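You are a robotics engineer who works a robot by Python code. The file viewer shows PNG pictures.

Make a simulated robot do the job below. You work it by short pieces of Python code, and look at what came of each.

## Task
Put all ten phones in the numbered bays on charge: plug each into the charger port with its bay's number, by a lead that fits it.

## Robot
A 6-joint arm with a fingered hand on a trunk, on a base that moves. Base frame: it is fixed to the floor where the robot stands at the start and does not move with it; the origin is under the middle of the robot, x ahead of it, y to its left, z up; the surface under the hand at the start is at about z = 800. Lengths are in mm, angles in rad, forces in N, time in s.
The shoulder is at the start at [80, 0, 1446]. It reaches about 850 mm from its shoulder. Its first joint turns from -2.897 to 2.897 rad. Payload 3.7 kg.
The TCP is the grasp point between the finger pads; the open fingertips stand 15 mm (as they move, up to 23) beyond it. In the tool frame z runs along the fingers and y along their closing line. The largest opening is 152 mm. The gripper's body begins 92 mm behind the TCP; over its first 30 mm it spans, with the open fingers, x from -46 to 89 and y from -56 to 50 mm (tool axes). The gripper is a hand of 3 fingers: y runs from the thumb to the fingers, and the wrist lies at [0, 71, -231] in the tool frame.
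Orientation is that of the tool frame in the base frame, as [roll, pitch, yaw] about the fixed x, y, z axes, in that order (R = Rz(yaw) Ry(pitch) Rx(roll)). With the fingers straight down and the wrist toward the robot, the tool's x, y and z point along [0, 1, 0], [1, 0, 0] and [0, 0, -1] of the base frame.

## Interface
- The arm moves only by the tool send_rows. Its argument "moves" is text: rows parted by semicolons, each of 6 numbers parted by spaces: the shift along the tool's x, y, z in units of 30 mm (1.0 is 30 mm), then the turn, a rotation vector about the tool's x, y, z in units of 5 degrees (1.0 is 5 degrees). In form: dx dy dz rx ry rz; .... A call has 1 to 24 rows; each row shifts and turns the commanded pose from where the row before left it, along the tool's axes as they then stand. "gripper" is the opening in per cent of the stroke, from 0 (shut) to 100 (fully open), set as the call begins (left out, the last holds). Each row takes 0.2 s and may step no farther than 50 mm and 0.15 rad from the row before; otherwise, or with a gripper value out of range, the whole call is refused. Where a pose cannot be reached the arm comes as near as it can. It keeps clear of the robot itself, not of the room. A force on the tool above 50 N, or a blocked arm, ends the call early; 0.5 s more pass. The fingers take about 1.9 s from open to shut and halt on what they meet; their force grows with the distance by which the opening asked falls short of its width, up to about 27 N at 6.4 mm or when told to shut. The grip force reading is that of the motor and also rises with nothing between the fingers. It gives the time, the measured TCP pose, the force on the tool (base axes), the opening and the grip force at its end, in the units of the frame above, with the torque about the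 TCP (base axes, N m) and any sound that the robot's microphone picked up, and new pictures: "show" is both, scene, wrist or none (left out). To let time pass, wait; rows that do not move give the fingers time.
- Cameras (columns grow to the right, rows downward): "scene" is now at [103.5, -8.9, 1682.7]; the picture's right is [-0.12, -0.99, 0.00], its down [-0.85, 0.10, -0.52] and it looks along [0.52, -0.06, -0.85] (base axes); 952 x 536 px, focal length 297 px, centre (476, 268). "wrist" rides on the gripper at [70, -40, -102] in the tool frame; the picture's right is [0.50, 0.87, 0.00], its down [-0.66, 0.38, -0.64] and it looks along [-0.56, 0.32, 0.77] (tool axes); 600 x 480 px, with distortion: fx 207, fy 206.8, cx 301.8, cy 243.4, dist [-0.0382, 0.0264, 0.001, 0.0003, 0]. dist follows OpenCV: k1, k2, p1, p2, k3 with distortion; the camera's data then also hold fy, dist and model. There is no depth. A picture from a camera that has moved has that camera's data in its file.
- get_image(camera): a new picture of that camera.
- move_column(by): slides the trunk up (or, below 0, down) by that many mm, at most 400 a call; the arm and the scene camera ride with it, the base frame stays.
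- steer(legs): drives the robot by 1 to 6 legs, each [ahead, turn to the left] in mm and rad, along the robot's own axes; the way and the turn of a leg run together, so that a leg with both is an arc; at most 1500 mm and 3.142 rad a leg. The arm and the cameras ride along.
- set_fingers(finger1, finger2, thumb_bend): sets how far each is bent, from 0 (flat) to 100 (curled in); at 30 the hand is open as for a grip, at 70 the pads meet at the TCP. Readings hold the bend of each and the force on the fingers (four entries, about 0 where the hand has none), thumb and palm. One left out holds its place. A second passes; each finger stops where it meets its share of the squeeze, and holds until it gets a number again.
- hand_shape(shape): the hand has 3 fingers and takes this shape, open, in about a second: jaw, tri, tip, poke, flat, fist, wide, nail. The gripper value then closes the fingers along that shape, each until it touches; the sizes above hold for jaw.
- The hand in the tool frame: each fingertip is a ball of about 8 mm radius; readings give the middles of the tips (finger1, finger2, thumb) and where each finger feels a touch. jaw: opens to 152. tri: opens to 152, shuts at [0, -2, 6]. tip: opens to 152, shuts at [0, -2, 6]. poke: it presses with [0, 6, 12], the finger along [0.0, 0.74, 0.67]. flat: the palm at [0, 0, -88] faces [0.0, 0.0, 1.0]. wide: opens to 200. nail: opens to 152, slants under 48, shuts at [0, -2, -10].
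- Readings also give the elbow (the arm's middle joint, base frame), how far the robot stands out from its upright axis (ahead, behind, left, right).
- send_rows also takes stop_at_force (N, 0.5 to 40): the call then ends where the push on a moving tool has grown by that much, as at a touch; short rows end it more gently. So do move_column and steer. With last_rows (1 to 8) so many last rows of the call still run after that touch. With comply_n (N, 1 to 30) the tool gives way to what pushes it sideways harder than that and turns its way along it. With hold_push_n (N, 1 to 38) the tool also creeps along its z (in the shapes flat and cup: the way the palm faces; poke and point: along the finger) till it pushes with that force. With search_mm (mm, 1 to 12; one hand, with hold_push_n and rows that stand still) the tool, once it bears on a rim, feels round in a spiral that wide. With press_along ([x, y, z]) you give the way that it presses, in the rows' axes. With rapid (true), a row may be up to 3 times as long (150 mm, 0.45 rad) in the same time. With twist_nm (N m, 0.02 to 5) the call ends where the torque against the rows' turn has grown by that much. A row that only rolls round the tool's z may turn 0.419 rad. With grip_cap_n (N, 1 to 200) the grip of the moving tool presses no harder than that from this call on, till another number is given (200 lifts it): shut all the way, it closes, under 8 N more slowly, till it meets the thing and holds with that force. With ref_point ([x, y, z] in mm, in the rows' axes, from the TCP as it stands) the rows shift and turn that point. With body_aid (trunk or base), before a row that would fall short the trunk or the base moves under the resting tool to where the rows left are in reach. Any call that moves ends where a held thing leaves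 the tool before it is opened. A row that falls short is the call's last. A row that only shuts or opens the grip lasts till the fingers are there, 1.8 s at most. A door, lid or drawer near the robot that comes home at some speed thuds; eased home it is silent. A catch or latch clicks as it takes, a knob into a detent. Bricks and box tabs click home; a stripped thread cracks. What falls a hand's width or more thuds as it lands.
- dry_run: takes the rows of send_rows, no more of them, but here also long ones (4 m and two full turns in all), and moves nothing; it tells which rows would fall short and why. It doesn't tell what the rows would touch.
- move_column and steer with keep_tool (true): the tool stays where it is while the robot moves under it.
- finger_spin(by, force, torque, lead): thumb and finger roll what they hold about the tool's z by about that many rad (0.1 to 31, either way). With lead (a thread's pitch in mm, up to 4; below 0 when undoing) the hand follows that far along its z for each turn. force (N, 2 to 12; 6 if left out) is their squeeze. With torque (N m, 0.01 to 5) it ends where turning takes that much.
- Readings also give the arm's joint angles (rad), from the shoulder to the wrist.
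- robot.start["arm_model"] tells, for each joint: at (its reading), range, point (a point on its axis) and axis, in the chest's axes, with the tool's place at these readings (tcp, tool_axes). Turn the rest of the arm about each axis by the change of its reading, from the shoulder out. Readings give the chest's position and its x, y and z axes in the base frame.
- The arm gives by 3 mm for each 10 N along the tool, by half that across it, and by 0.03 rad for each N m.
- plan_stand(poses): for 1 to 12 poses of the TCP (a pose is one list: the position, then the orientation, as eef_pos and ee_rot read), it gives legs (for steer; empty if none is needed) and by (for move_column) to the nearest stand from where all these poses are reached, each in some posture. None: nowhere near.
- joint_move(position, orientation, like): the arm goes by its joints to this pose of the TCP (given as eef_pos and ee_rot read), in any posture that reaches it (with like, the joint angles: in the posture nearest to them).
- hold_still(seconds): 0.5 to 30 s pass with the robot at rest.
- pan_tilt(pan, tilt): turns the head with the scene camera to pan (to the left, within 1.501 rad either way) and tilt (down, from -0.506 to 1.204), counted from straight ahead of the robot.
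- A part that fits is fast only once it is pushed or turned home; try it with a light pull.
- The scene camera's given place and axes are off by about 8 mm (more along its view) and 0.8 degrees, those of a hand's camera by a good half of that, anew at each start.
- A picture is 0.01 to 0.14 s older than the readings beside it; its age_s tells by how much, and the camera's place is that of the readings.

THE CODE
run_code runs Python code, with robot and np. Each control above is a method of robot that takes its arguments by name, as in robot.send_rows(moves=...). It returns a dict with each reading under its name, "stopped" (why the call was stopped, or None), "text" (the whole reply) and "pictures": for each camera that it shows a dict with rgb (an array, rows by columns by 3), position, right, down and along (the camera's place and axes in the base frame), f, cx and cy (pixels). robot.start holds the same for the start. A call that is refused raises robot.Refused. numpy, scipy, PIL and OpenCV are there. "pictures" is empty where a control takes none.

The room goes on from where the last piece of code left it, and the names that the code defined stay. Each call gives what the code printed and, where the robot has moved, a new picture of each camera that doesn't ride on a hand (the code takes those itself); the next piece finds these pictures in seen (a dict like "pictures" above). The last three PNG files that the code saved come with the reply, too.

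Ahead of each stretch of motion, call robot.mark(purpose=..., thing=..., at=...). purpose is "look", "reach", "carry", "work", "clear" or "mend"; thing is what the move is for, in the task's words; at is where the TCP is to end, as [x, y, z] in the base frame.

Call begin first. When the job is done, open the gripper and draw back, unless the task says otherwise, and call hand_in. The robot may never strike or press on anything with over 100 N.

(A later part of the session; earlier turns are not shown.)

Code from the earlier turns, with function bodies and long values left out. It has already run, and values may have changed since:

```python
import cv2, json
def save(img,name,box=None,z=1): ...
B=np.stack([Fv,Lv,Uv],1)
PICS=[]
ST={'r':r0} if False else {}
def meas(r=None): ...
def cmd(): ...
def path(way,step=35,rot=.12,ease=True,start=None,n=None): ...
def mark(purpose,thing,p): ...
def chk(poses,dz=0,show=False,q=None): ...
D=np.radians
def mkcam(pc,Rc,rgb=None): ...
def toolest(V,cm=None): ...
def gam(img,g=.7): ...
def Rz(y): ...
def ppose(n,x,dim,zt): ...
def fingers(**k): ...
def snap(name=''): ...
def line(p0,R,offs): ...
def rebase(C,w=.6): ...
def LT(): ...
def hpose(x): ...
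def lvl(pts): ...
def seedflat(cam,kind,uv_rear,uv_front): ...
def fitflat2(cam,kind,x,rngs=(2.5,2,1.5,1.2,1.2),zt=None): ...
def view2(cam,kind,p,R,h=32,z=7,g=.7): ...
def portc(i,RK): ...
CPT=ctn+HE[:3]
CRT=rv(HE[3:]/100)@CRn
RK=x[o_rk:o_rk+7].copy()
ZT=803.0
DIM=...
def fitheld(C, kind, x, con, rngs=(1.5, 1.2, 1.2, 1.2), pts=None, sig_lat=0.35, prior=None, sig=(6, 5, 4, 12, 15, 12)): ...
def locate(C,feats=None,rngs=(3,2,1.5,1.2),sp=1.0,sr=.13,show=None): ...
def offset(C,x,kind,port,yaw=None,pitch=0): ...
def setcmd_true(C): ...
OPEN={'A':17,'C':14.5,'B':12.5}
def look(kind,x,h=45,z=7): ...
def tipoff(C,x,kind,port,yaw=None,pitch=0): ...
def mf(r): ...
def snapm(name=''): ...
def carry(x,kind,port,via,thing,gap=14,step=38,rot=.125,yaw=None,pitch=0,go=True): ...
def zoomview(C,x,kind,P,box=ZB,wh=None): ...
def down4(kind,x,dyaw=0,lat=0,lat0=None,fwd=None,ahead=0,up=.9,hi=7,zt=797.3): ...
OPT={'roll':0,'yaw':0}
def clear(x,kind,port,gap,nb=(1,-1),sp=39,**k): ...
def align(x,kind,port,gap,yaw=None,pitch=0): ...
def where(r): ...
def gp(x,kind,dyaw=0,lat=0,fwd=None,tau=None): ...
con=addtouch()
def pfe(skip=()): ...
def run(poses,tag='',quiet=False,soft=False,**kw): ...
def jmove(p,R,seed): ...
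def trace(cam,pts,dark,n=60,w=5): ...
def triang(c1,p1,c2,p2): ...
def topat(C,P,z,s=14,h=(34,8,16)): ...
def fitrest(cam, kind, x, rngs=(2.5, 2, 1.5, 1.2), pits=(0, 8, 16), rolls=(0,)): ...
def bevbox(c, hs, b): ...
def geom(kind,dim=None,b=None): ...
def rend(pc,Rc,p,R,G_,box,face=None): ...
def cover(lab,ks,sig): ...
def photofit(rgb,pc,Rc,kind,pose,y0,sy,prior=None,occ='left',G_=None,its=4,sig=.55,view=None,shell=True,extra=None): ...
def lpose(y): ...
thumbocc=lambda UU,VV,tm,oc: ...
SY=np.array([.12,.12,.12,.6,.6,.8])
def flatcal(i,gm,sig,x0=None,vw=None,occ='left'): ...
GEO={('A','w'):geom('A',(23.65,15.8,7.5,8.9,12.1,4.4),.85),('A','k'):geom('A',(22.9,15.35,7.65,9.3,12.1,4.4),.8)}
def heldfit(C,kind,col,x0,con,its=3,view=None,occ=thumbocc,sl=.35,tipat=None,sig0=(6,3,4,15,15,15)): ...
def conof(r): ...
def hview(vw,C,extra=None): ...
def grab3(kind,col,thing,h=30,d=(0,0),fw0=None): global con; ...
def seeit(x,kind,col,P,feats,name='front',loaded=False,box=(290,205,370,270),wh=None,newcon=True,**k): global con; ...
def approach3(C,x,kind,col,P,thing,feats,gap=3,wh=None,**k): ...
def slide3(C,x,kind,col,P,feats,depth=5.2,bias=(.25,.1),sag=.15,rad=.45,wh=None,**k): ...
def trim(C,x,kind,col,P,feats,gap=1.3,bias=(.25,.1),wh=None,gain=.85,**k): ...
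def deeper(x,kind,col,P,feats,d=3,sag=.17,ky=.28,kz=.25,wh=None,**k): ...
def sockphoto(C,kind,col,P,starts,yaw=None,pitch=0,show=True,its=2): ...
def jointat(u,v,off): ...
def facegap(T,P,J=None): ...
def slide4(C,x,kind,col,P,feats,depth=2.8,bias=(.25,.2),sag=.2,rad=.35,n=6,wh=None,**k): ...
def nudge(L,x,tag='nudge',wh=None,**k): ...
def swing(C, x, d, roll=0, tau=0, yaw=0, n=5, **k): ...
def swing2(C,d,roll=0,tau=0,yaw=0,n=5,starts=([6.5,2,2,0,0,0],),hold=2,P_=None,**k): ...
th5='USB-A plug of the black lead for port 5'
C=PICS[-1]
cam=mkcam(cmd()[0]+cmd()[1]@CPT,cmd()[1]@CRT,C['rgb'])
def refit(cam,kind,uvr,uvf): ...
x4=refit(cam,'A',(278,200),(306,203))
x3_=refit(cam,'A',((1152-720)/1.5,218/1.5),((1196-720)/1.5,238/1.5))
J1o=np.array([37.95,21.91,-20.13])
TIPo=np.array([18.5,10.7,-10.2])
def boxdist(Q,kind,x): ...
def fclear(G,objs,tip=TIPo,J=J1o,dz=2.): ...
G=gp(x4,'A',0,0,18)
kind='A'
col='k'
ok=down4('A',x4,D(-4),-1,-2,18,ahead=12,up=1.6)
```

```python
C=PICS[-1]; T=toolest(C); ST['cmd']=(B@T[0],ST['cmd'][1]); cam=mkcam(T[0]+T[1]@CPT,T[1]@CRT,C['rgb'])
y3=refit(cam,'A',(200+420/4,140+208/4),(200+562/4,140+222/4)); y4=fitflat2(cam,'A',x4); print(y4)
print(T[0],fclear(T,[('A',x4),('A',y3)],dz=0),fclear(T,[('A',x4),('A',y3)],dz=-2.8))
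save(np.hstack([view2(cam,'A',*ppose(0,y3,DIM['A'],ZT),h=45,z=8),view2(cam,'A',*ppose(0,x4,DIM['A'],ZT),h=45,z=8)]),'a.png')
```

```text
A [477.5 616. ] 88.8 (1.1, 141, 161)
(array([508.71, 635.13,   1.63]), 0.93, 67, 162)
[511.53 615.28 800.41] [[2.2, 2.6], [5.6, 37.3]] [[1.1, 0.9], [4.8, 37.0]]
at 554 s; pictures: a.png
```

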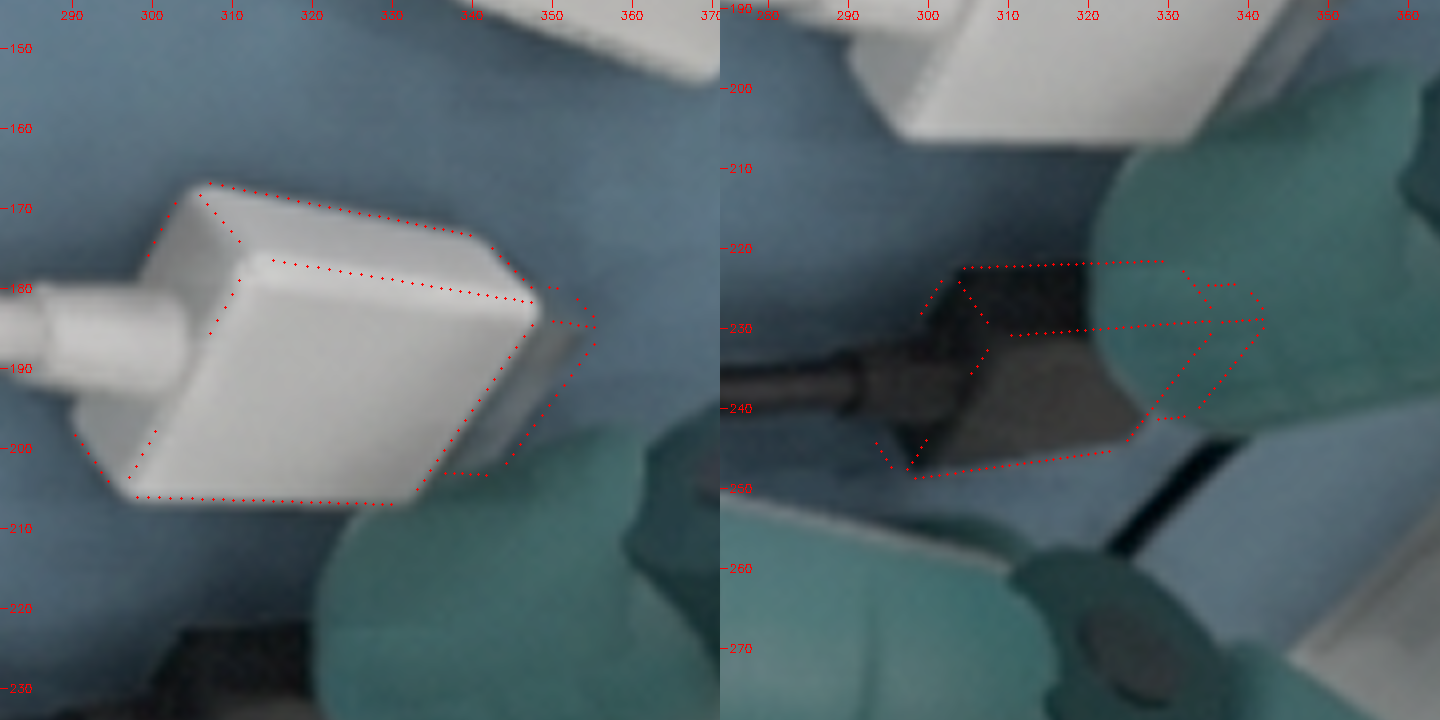

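```python
def touchdown(d=(0,0),up=1.6,zt=797.3,lo=-3.8):
    p,R=cmd(); g=np.array([p[0]+d[0],p[1]+d[1],zt]); ds=[q for q in np.arange(min(p[2]-zt-1,3),lo-.01,-1)]
    r=run(line(g,R,[(0,0,q) for q in ds+[ds[-1]+up]]),'touch',stop_at_force=1.8,last_rows=1)
    C=snapm('down'); p,R=toolest(C); ok=abs(p[2]-zt-.3)<1.8 and sum(r['finger forces'][:2])<1.5; print('z',round(p[2],1),'ok',ok)
    save(cv2.resize(gam(C['rgb'],.8)[140:330,200:440],None,fx=4,fy=4,interpolation=cv2.INTER_CUBIC),'b.png'); return ok
ok=touchdown((-.5,0))
if ok: x=grab3('A','k',th5,h=38,fw0=17.5)
```

```text
touch t 555.3 stop None p [509.32 613.53 796.5 ] err [-1.71 -1.76  0.49] rerr [ 0.02  0.11 -0.08] F [0.31 0.4  0.7 ] ff [0.6, 0.0, 0.0, 0.0, 0.1, 0.0] zc 1441.5
z 796.7 ok True
fingers None [70.0, 72.0, 100.0] [(18.6, -7.8), (16.3, -10.3), (-28.7, -42.2)] [17.7, 14.6, 0.0, 0.0, 0.0, 0.0]
closed [array([ 4.1, 16.2, 11.4]), array([  2.3, -13.8,  13.2])] [ 0.37 -0.79  4.71]
lift t 557.8 stop None p [509.27 611.17 836.4 ] err [-1.77 -4.12  2.39] rerr [-0.1   0.01 -0.02] F [ 0.66 -0.13  0.9 ] ff [13.9, 13.8, 0.0, 0.0, 0.0, 0.0] zc 1441.5
[array([ 3.4, 15.2, 10.6]), array([  2.3, -13.8,  13.2])] [array([8.1, 8.7, 6. ]), array([ 7.5, -6.7,  7.1])]
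con [7.79 0.85 6.52]
edge [ 20.3  -0.4   5.7  -6.1  -4.8 -12.3]
photo [ 18.94   0.44   6.29  -4.33  -4.45 -10.57] rms 6.1 contact [-11.1  -0.3  -0.7]
at 558 s; pictures: scene, b.png, a.png
```

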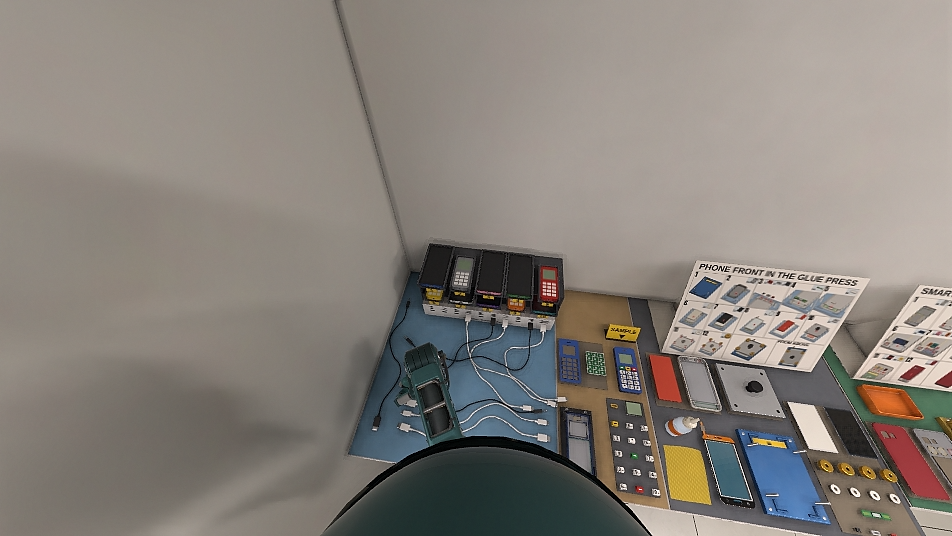

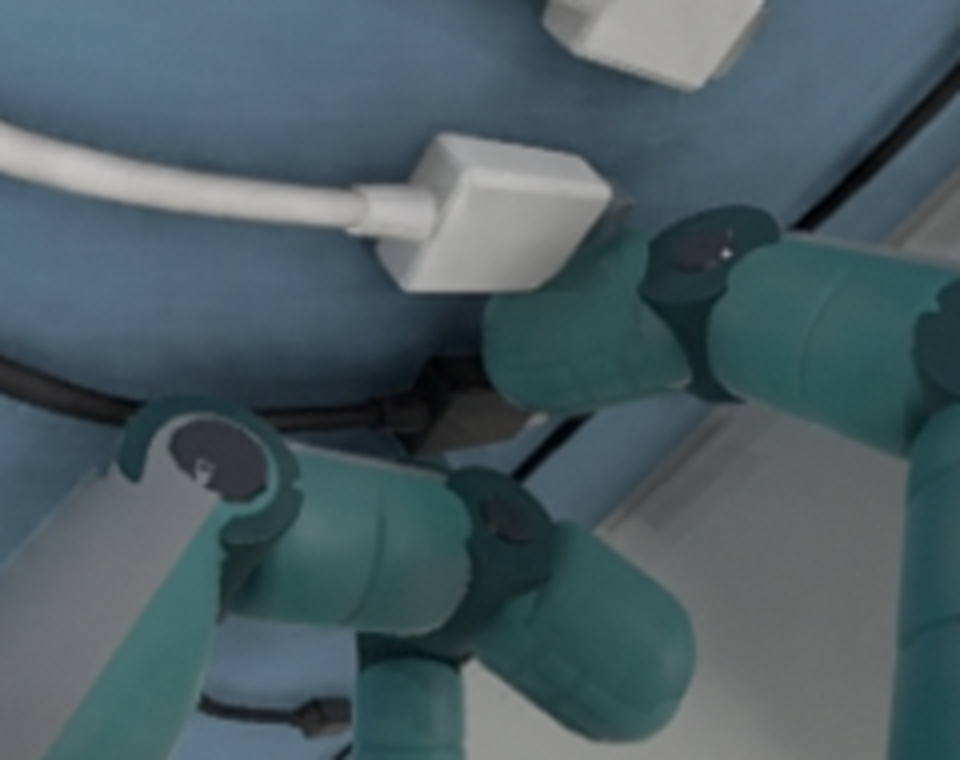

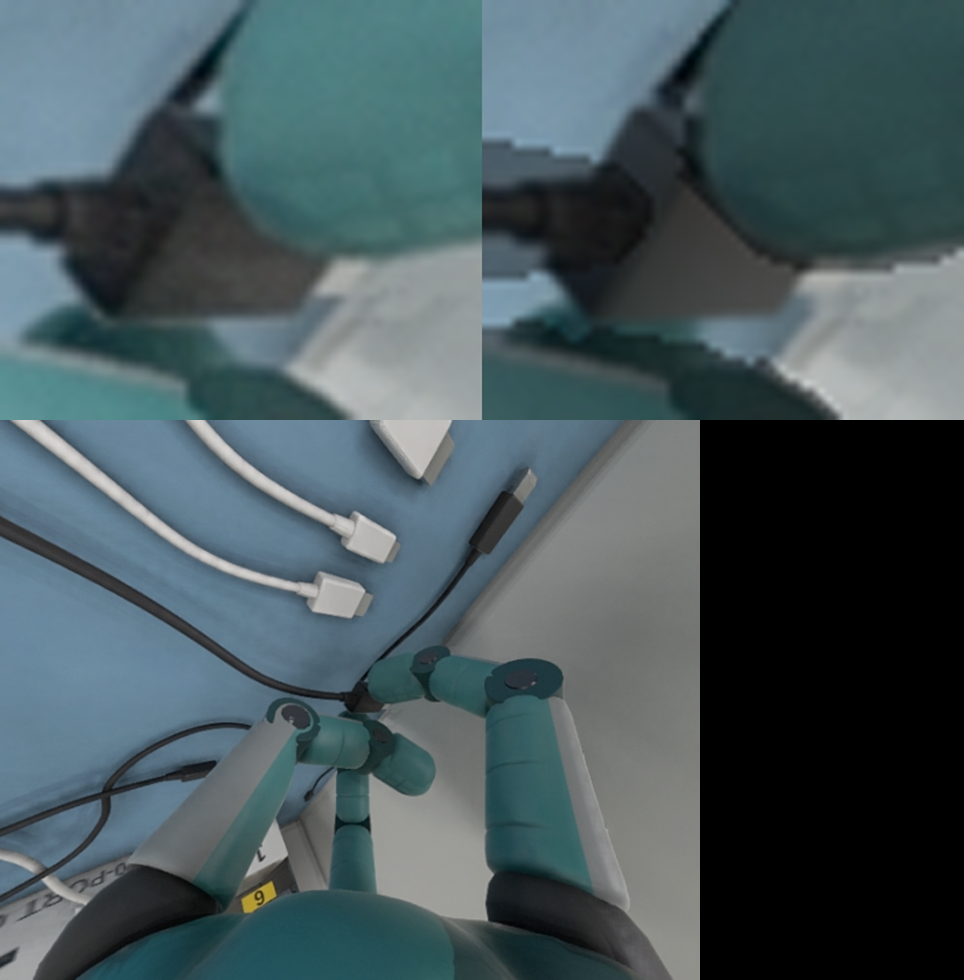

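```python
OPT.update(roll=0,yaw=0,pitch=-.5)
P=portc(5,RK); FE=pfe((5,))
def clear2(T,P,r=None,nb=(1,-1),sp=39):
    r=r or ST['r']; p,R=T; Rw=Rz(RK[4]); res=[]
    for t,sg in zip(r['fingertips'][:2],(1,-1)):
        t=np.array(t); rho=np.hypot(t[0],t[1]); k=rho+23.3; kn=np.array([sg*.866*k,.5*k,t[2]-8.8])
        Q=np.array([Rw.T@(p+R@(t+(kn-t)*s)-P) for s in np.linspace(0,1,21)])
        c=np.array([-12,sg*sp,0]); hs=np.array([12-.7,7.85-.7,3.5-.7]); d=np.linalg.norm(np.maximum(abs(Q-c)-hs,0),axis=1)-.7-8
        res.append(round(float(d.min()),1))
    return res
for dep in (-14,0,4.5):
    T=align(x,kind,P,-dep); print(dep,clear2(T,P),facegap(T,P))
clear(x,kind,P,-4.5)
x0_=x.copy(); x0_[5]=0; print(clear2(align(x0_,kind,P,-4.5),P))
```

```text
-14 [12.6, 4.7] [[np.float64(28.0), np.float64(35.3)], [np.float64(22.8), np.float64(27.7)]]
0 [6.9, -2.2] [[np.float64(14.0), np.float64(21.3)], [np.float64(8.8), np.float64(13.7)]]
4.5 [6.8, -2.2] [[np.float64(9.5), np.float64(16.8)], [np.float64(4.3), np.float64(9.2)]]
clearance (neighbour, face) left,right [(np.float64(7.0), np.float64(9.7)), (np.float64(-3.2), np.float64(5.0))]
[2.0, 3.1]
at 558 s; pictures: none, as the robot has not moved
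```

```python
def laydown(x,kind,at,yaw,thing,purpose='mend',roll_share=.5,via=(),step=14,h=32):
    xh=np.array(x[:6],float); xh[5]*=roll_share; ph,Rh=hpose(xh); Rt=Rz(yaw)@Rh.T
    pt=np.array([at[0],at[1],ZT+DIM[kind][2]/2])-Rt@ph; mark(purpose,thing,pt)
    ps=path(list(via)+[(pt+[0,0,14],Rt),(pt+[0,0,4],Rt)],step=step); c=chk(ps+[(pt,Rt)]); assert c[1]<2e-3 and c[0]>.015,c[:2]
    run(ps,'to mat',quiet=True)
    r=run(line(pt,Rt,[(0,0,d) for d in (2.5,1.5,.5,-.5,-1.5,-2.5,-3.5,-2.9)]),'touch',stop_at_force=1.5,last_rows=1); print('expected z',pt[2])
    p,R=cmd(); p=meas()[0]; ST['cmd']=(B@p,B@R); G=gp(np.r_[at[:2],yaw],kind,0,0,18)
    ps=[(p+[0,0,.1],R),(p+[0,0,.8],R),(p+[0,0,7],R)]; ps+=path([(G[0]+[0,0,h],G[1])],start=ps[-1],n=3)
    run(ps,'let go',gripper=OPEN[kind],grip_cap_n=200); fingers(thumb_bend=100)
    C=snap('hover'); rebase(C,.8); return look(kind,np.r_[at[:2],yaw])
x4=laydown(x,'A',(537,628),D(76),th5)
```

```text
{'stopped in row 8': "the force on the tool changed by as much as was asked; the commanded pose now lies on the row's line, as far along as the tool got"}
touch t 561.2 stop stopped in row 8: the force on the tool changed by as much as was asked; the commanded pose now lies on the row's line, as far along as the tool got p [532.38 609.35 798.6 ] err [0. 0. 0.] rerr [0. 0. 0.] F [-0.26 -0.18  1.2 ] ff [14.0, 13.8, 0.1, 0.0, 0.0, 0.0] zc 1441.5
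expected z 798.62389683352
let go t 562.8 stop None p [533.7  609.09 828.3 ] err [ 1.05 -1.44  0.7 ] rerr [ 0.09  0.09 -0.08] F [0.62 1.29 0.6 ] ff [0.1, 0.0, 0.0, 0.1, 0.0, 0.0] zc 1441.5
fingers None [69.0, 69.0, 100.0] [(21.6, -10.3), (21.0, -9.8), (-29.0, -38.4)] [0.0, 0.0, 0.0, 0.0, 0.1, 0.0]
plug [537.12 627.76] 77.1 shift [ 0.12 -0.24] 0.74 158 165
at 564 s; pictures: scene, a.png
```

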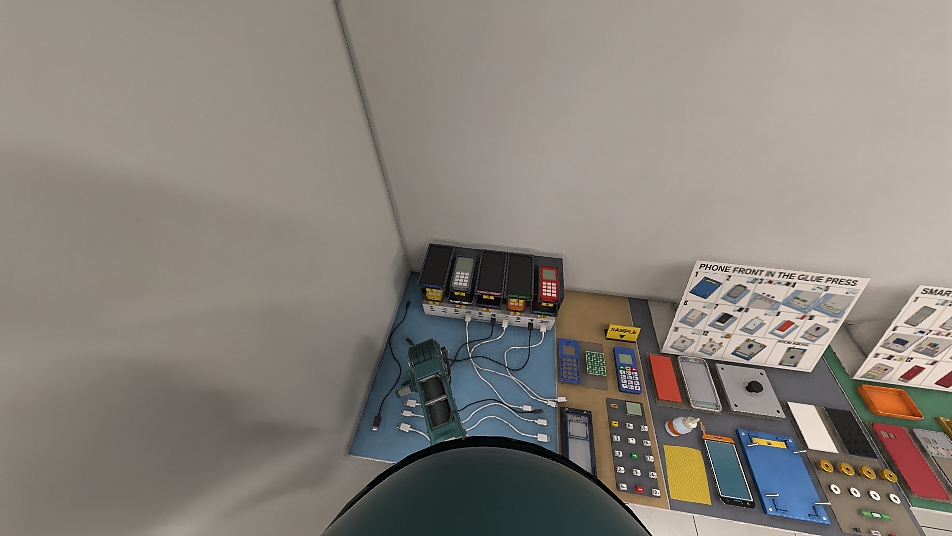

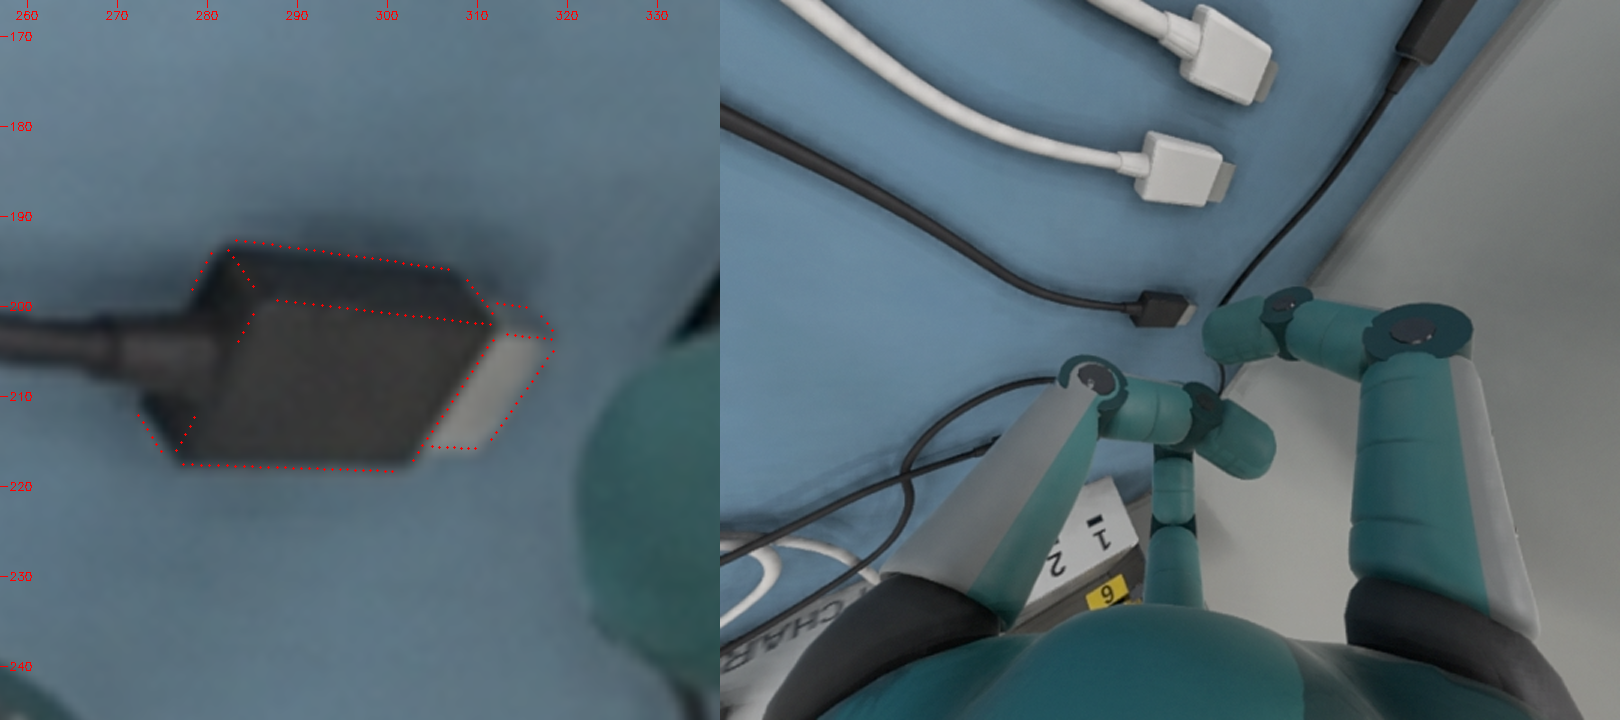

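```python
ok=down4('A',x4,0,0,None,18.5,up=1.6)
if ok: x=grab3('A','k',th5,h=38,fw0=17.5)
for dep in (4.5,):
    T=align(x,kind,P,-dep); print(dep,clear2(T,P),facegap(T,P))
```

```text
{'a touch in row 4; it went on from row 7': ''}
touch t 567.2 stop None p [532.91 609.7  796.3 ] err [-0.08 -0.02  1.2 ] rerr [-0.05  0.25 -0.1 ] F [0.13 0.66 1.  ] ff [0.1, 0.0, 0.1, 0.0, 0.0, 0.0] zc 1441.5
z 796.9 ok True []
fingers None [71.0, 71.0, 100.0] [(17.5, -9.0), (17.0, -10.1), (-29.2, -40.9)] [15.6, 14.6, 0.0, 0.1, 0.0, 0.1]
closed [array([ 3.2, 15.1, 12.2]), array([  2.9, -14.3,  13.3])] [0.1  0.06 0.84]
lift t 569.8 stop None p [531.37 611.15 836.6 ] err [-1.62  1.42  3.5 ] rerr [-0.06  0.19 -0.16] F [-0.03 -0.86  0.9 ] ff [14.6, 14.5, 0.0, 0.0, 0.0, 0.0] zc 1441.5
[array([ 3.2, 15.1, 12.2]), array([  2.9, -14.3,  13.3])] [array([7.9, 7.6, 6.5]), array([ 7.1, -7.9,  7.8])]
con [7.52 0.12 7.17]
edge [18.  -0.4  6.7 -2.5 -5.7 -6.6]
photo [16.55  0.28  7.37 -1.95 -4.95 -3.65] rms 6.7 contact [-9.  -0.4 -1. ]
4.5 [3.7, 0.6] [[np.float64(5.8), np.float64(12.7)], [np.float64(3.5), np.float64(9.3)]]
at 570 s; pictures: scene, b.png, a.png
```

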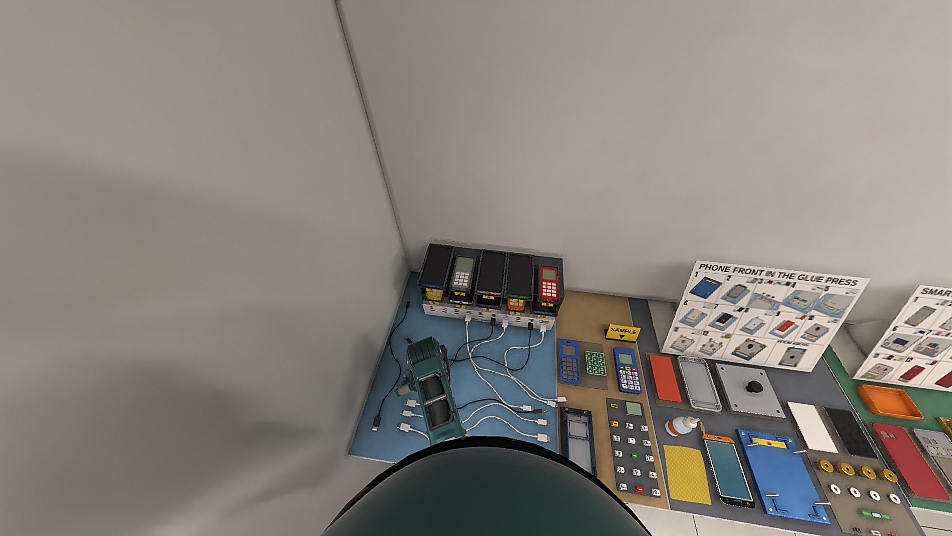

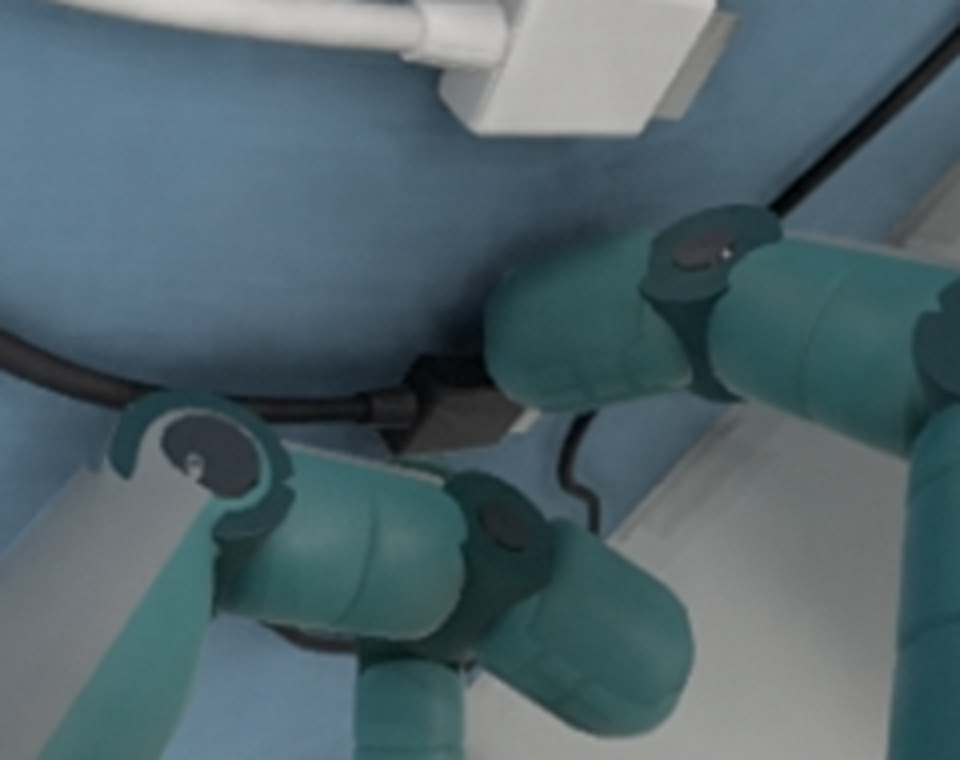

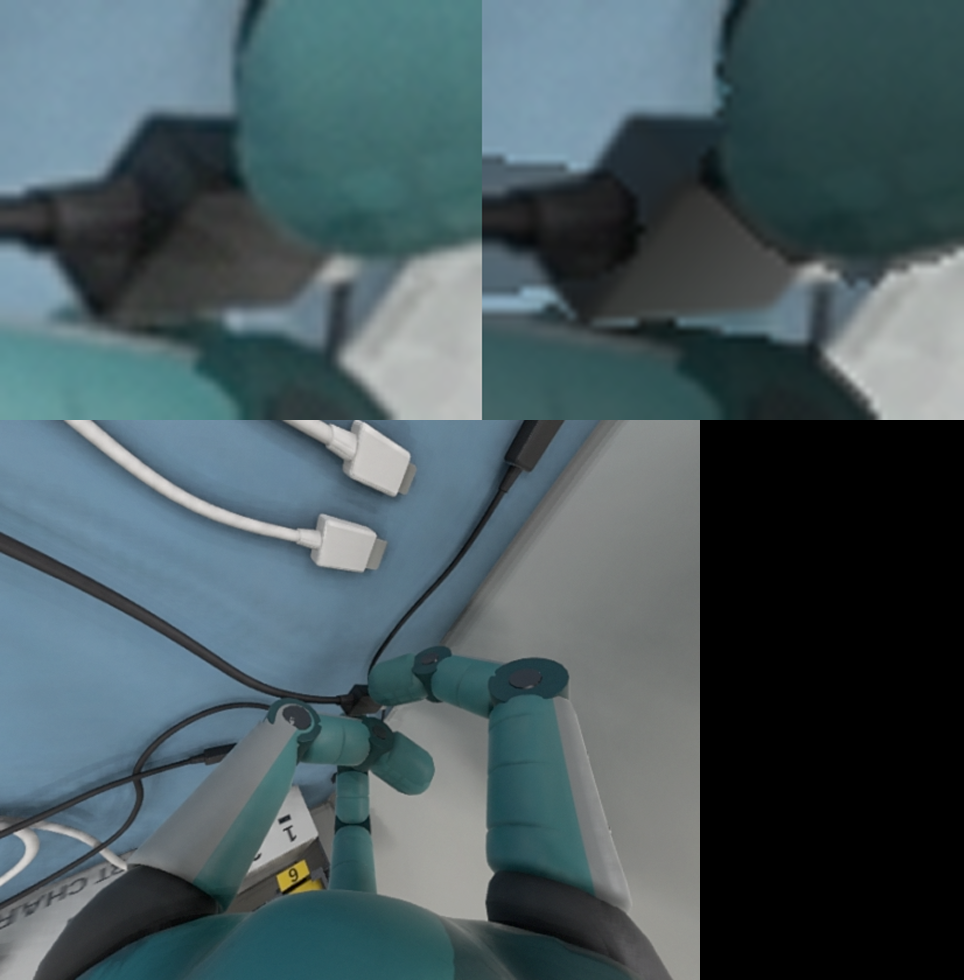

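```python
r=carry(x,kind,P,[((610,560,852),48,33),((680,480,856),14,34),((704,449,846),1,34)],th5)
x,C=seeit(x,kind,col,P,FE); T=align(x,kind,P,-4.5); print(clear2(T,P),facegap(T,P))
```

```text
rows 13 (np.float64(0.279), np.float64(0.0)) [709.61 447.33 827.47]
carry t 572.9 stop None p [707.85 446.69 829.8 ] err [-1.76 -0.64  2.33] rerr [-0.34 -0.02 -0.15] F [-0.36  0.03 -0.8 ] ff [14.6, 14.6, 0.1, 0.0, 0.1, 0.0] zc 1441.5
locate [-0.41  0.41  1.26 -0.08 -0.03 -0.06] sd [0.13 0.11 0.09] rms 0.25 [('P2', 24), ('P3', 24), ('P8', 24), ('D3', 37), ('D4', 5), ('D5', 47), ('D8', 42), ('D9', 52), ('D10', 77)]
photo [16.95  0.52  7.31 -0.63 -3.94 -3.44] rms 6.6 contact [-9.5 -0.3 -0.8]
tip-port (fwd,left,up) [-15.59   0.7    3.07] angle (roll,-pitch,yaw) [-0.14 -0.66  1.04]
[3.8, 0.9] [[np.float64(5.1), np.float64(11.1)], [np.float64(4.4), np.float64(10.0)]]
at 573 s; pictures: scene, a.png
```

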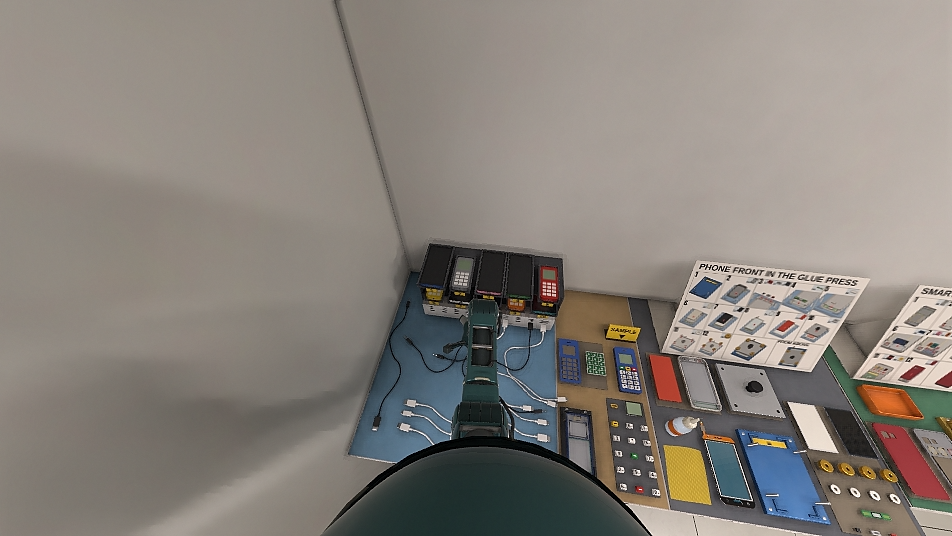

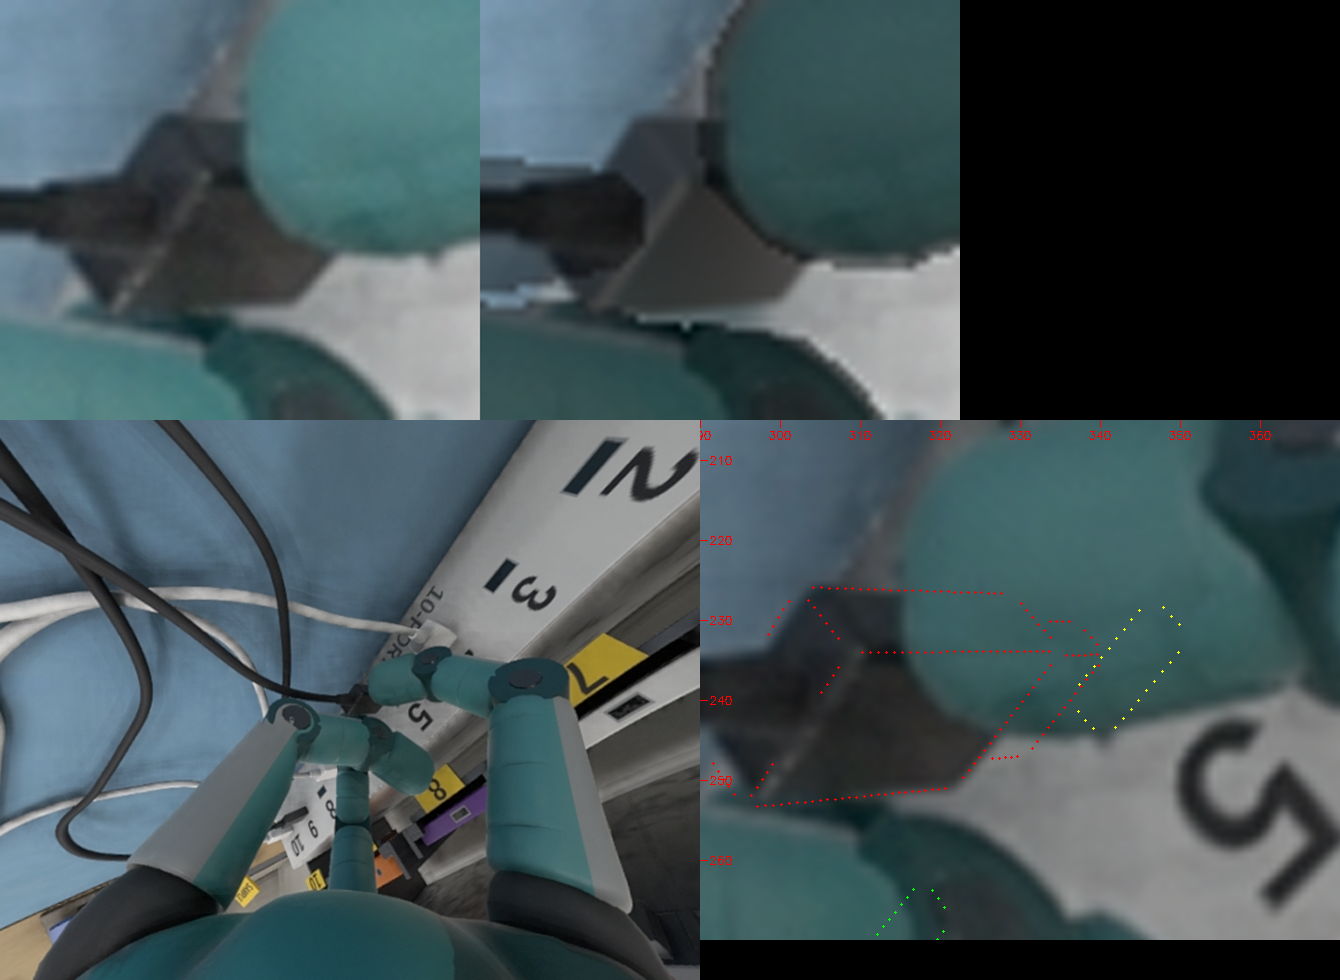

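```python
x,C=approach3(C,x,kind,col,P,th5,FE); print(mf(ST['r']))
C=trim(C,x,kind,col,P,FE,bias=(.15,.1)); x2=heldfit(C,kind,col,x,con); offset(C,x2,kind,P); x=(2*x+x2)/3; zoomview(C,x,kind,P)
```

```text
locate [ 0.29 -0.52 -0.14  0.12 -0.01  0.05] sd [0.14 0.1  0.09] rms 0.23 [('P2', 15), ('P3', 24), ('P8', 24), ('D3', 37), ('D4', 6), ('D5', 47), ('D8', 54), ('D9', 52), ('D10', 74)]
photo [16.59  0.57  7.6  -1.29 -3.55 -2.32] rms 6.3 contact [-9.1 -0.3 -0.9]
tip-port (fwd,left,up) [-2.71 -0.74  0.61] angle (roll,-pitch,yaw) [ 1.34  0.03 -0.53]
tip-port (fwd,left,up) [-2.52 -0.7   0.45] angle (roll,-pitch,yaw) [ 0.76  0.21 -0.2 ]
[-0.53 -0.35 -0.4 ]
locate [ 0.53 -0.34 -0.3   0.08 -0.02  0.03] sd [0.14 0.1  0.09] rms 0.23 [('P2', 15), ('P3', 24), ('P8', 24), ('D3', 37), ('D5', 47), ('D8', 54), ('D9', 52), ('D10', 75)]
tip-port (fwd,left,up) [-0.7   0.84 -0.2 ] angle (roll,-pitch,yaw) [ 0.76  0.13 -0.14]
photo [17.27 -0.3   7.32 -3.01 -2.6  -2.91] rms 7.6 contact [-9.9  0.3 -0.5]
tip-port (fwd,left,up) [-0.19 -0.32 -0.2 ] angle (roll,-pitch,yaw) [ 0.84 -0.9  -2.25]
at 575 s; pictures: scene, a.png
```

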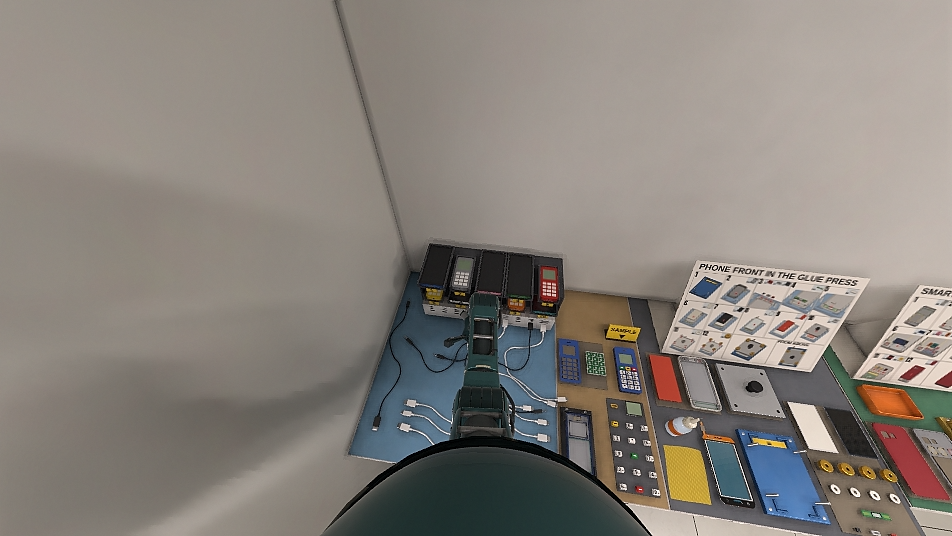

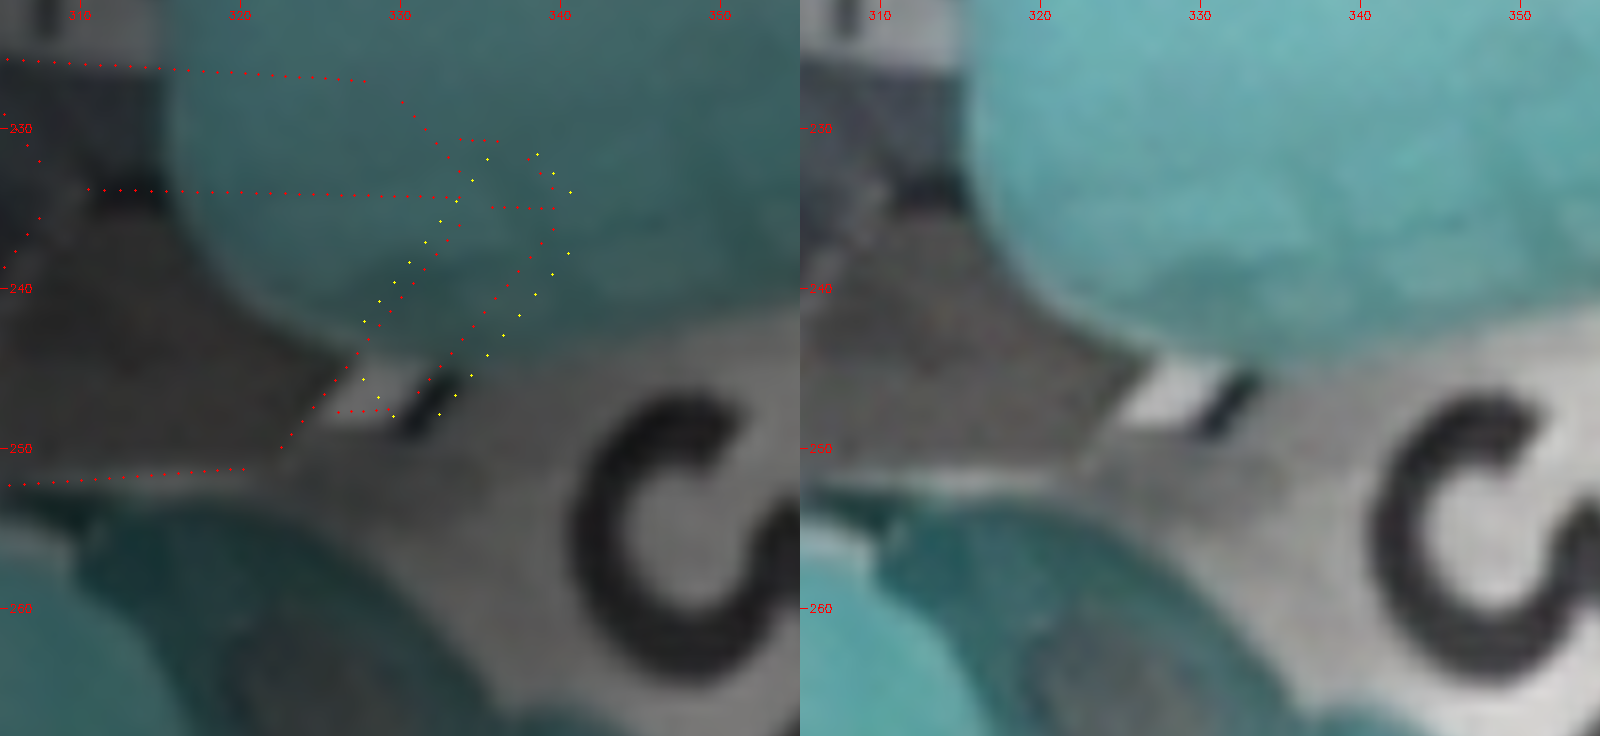

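```python
x=(x+2*x2)/3; offset(C,x,kind,P)
x3,C=slide4(C,x,kind,col,P,FE,depth=4.6,bias=(0,.1),sag=.15,rad=.35,n=8)
```

```text
tip-port (fwd,left,up) [-0.3  -0.06 -0.2 ] angle (roll,-pitch,yaw) [ 0.83 -0.67 -1.78]
slide t 576.7 stop None p [724.21 448.08 829.3 ] err [-3.27 -0.05  0.96] rerr [-0.14  0.07 -0.02] F [-4.    0.06 -0.4 ] ff [16.4, 16.7, 0.0, 0.0, 0.0, 0.0] zc 1442.7
F [-4.    0.06 -0.4 ] T [ 0.04  0.01 -0.01] acts at y,z [-2. -1.]
None [array([7.6, 8.9, 7.6]), array([ 7.7, -7.4,  7.5])]
locate [ 0.44  0.53 -0.04  0.12 -0.02  0.03] sd [0.13 0.1  0.09] rms 0.24 [('P2', 13), ('P3', 24), ('P8', 24), ('D3', 37), ('D5', 46), ('D8', 54), ('D9', 52), ('D10', 76)]
photo [16.03  0.08  9.18 -4.71 -2.33 -3.36] rms 7.7 contact [-8.3 -0.2 -2. ]
tip-port (fwd,left,up) [ 0.84 -0.24  3.22] angle (roll,-pitch,yaw) [ 0.47 -0.95 -3.94]
at 577 s; pictures: scene, a.png
```

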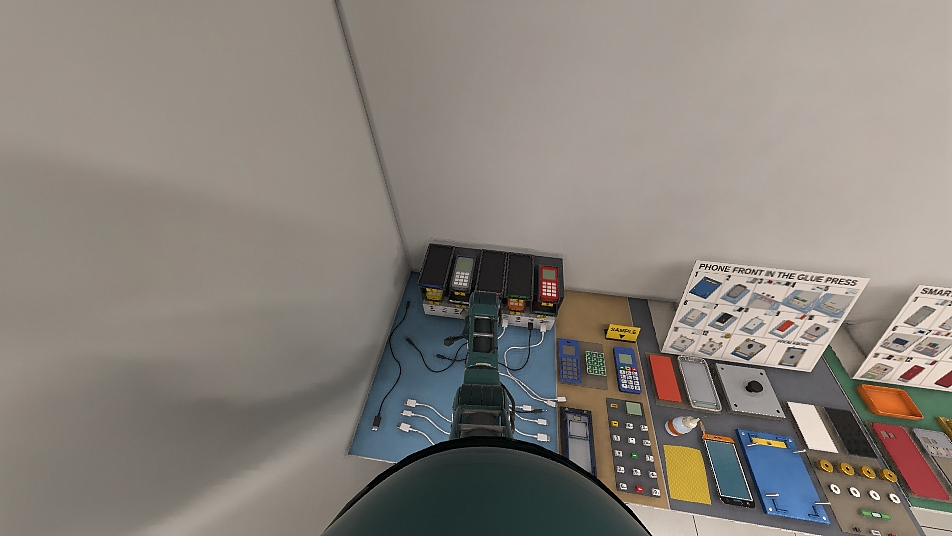

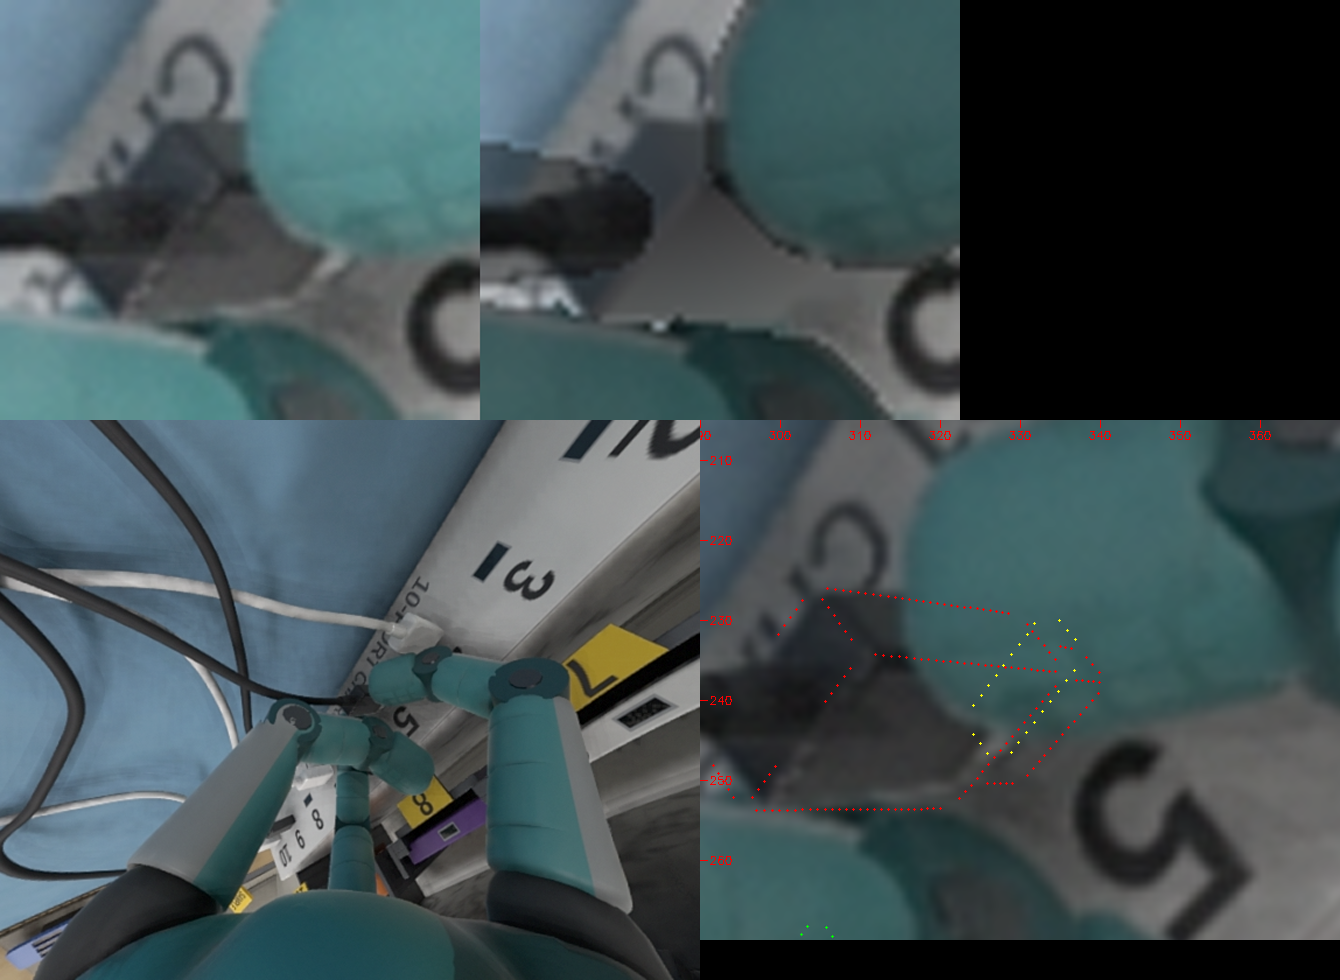

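```python
def multifit(C,kind,col,x,P,pits=(0,-3,-6),**k):
    out=[]
    for dp in pits:
        x0=np.array(x[:6],float); x0[4]+=dp; x0[2]+=dp*.17; cn=conof(C['r'])
        def pri(z):
            p,Rl=lpose(z); q=Rl.T@(cn-p); return np.r_[np.array([q[1]/.35,q[2]/2.5])*1.6,(z-x0)/(3,3,2,8,6,8)]
        y,sd,rms=photofit(C['rgb'],CPT,CRT,kind,hpose,x0,SY,prior=pri,occ=thumbocc,G_=GEO[kind,col],its=3); print(y.round(1),round(rms,2),tipoff(C,y,kind,P,**k).round(2)); out.append((rms,y))
    return min(out,key=lambda t:t[0])[1]
x3=multifit(C,kind,col,x,P); offset(C,x3,kind,P); zoomview(C,x3,kind,P,box=(290,215,350,262))
```

```text
[16.3 -0.5  8.9 -5.7 -2.3 -3.2] 7.68 [ 1.17 -0.92  2.93]
[ 15.1  -1.2   7.9 -10.3  -7.2  -2.5] 8.19 [-0.07 -2.2   1.01]
[15.5 -1.2  7.7 -9.6 -6.8 -2.9] 8.18 [ 0.32 -2.12  0.94]
tip-port (fwd,left,up) [ 1.17 -0.92  2.93] angle (roll,-pitch,yaw) [ 0.69 -0.92 -4.96]
at 577 s; pictures: a.png
```

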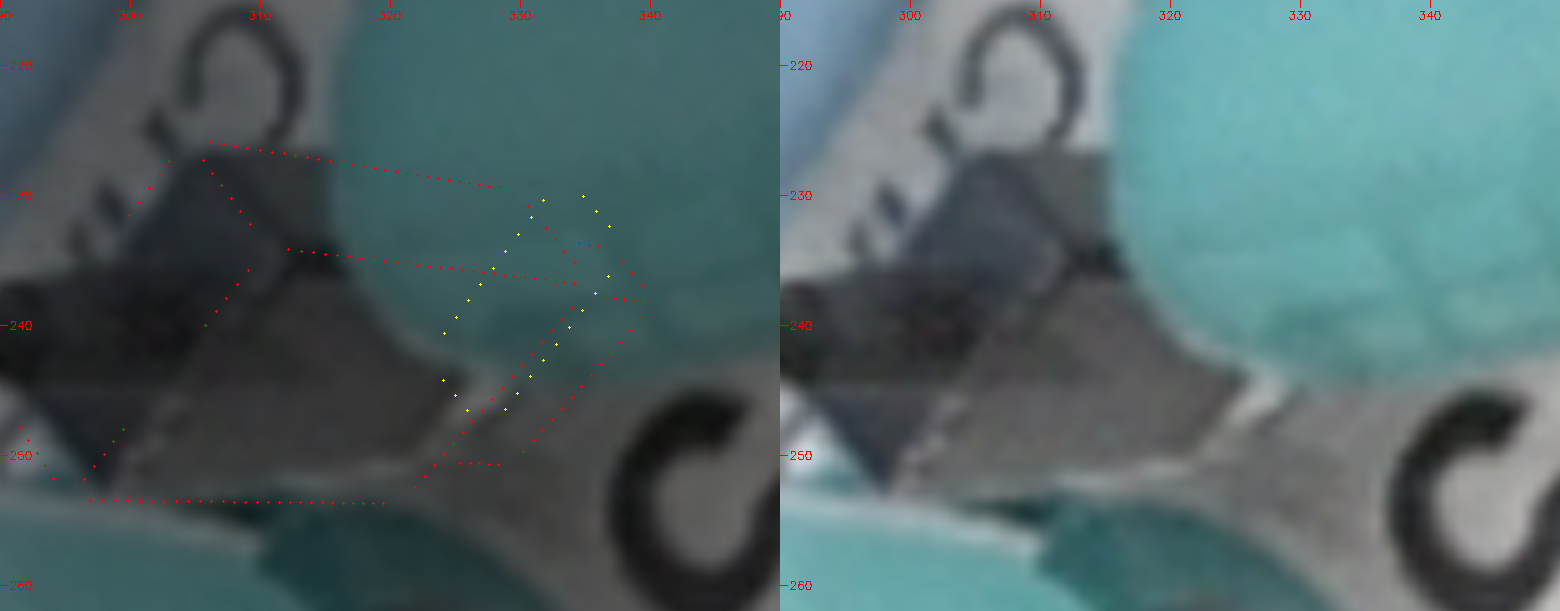

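```python
x3=fitheld(C,kind,np.r_[x[:4],x[4]-2,x[5]],conof(C['r']))[:6]; offset(C,x3,kind,P)
setcmd_true(C); p,R=cmd(); F=mf(ST['r']); Rw=Rz(RK[4])
r=run(line(p,R,[Rw@np.array([1,0,.12])*3.4*s for s in (.25,.55,.85,1,1,1)]),'deeper'); where(r); print(r.get('heard'),lvl(r['touch']))
C=snapm('in'); locate(C,FE); x3=fitheld(C,kind,x3,conof(C['r']))[:6]; offset(C,x3,kind,P); zoomview(C,x3,kind,P,box=(290,215,350,262))
```

```text
held [17.66 -0.11  6.38 -2.83 -7.26 -4.48  0.98] rms 0.49 n 68 sd [0.64 0.41 0.39 0.82 0.6  1.32] contact in plug [-10.1   0.1  -0.1]
tip-port (fwd,left,up) [ 2.64  0.11 -0.22] angle (roll,-pitch,yaw) [-0.66  3.87 -1.72]
deeper t 578.0 stop None p [727.44 447.35 829.4 ] err [-0.93 -0.78 -0.01] rerr [-0.03  0.24  0.15] F [-6.21  0.63 -0.9 ] ff [17.3, 16.9, 0.1, 0.0, 0.1, 0.1] zc 1441.5
F [-6.28  0.43 -0.39] T [0.01 0.   0.03] acts at y,z [ 5. -0.]
None [array([7.5, 9.6, 7. ]), array([ 6.1, -6.6,  7.4])]
locate [ 0.33  0.26  0.27  0.13 -0.02  0.01] sd [0.13 0.1  0.09] rms 0.23 [('P2', 11), ('P3', 24), ('P8', 24), ('D3', 37), ('D5', 44), ('D7', 5), ('D8', 54), ('D9', 52), ('D10', 74)]
held [16.51  0.28  6.62 -4.4  -8.86 -5.35  0.96] rms 0.54 n 68 sd [0.69 0.43 0.41 0.94 0.63 1.47] contact in plug [-9.7  0.2 -0.9]
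tip-port (fwd,left,up) [3.38 0.02 0.28] angle (roll,-pitch,yaw) [-1.31  5.8  -2.99]
at 578 s; pictures: scene, a.png
```

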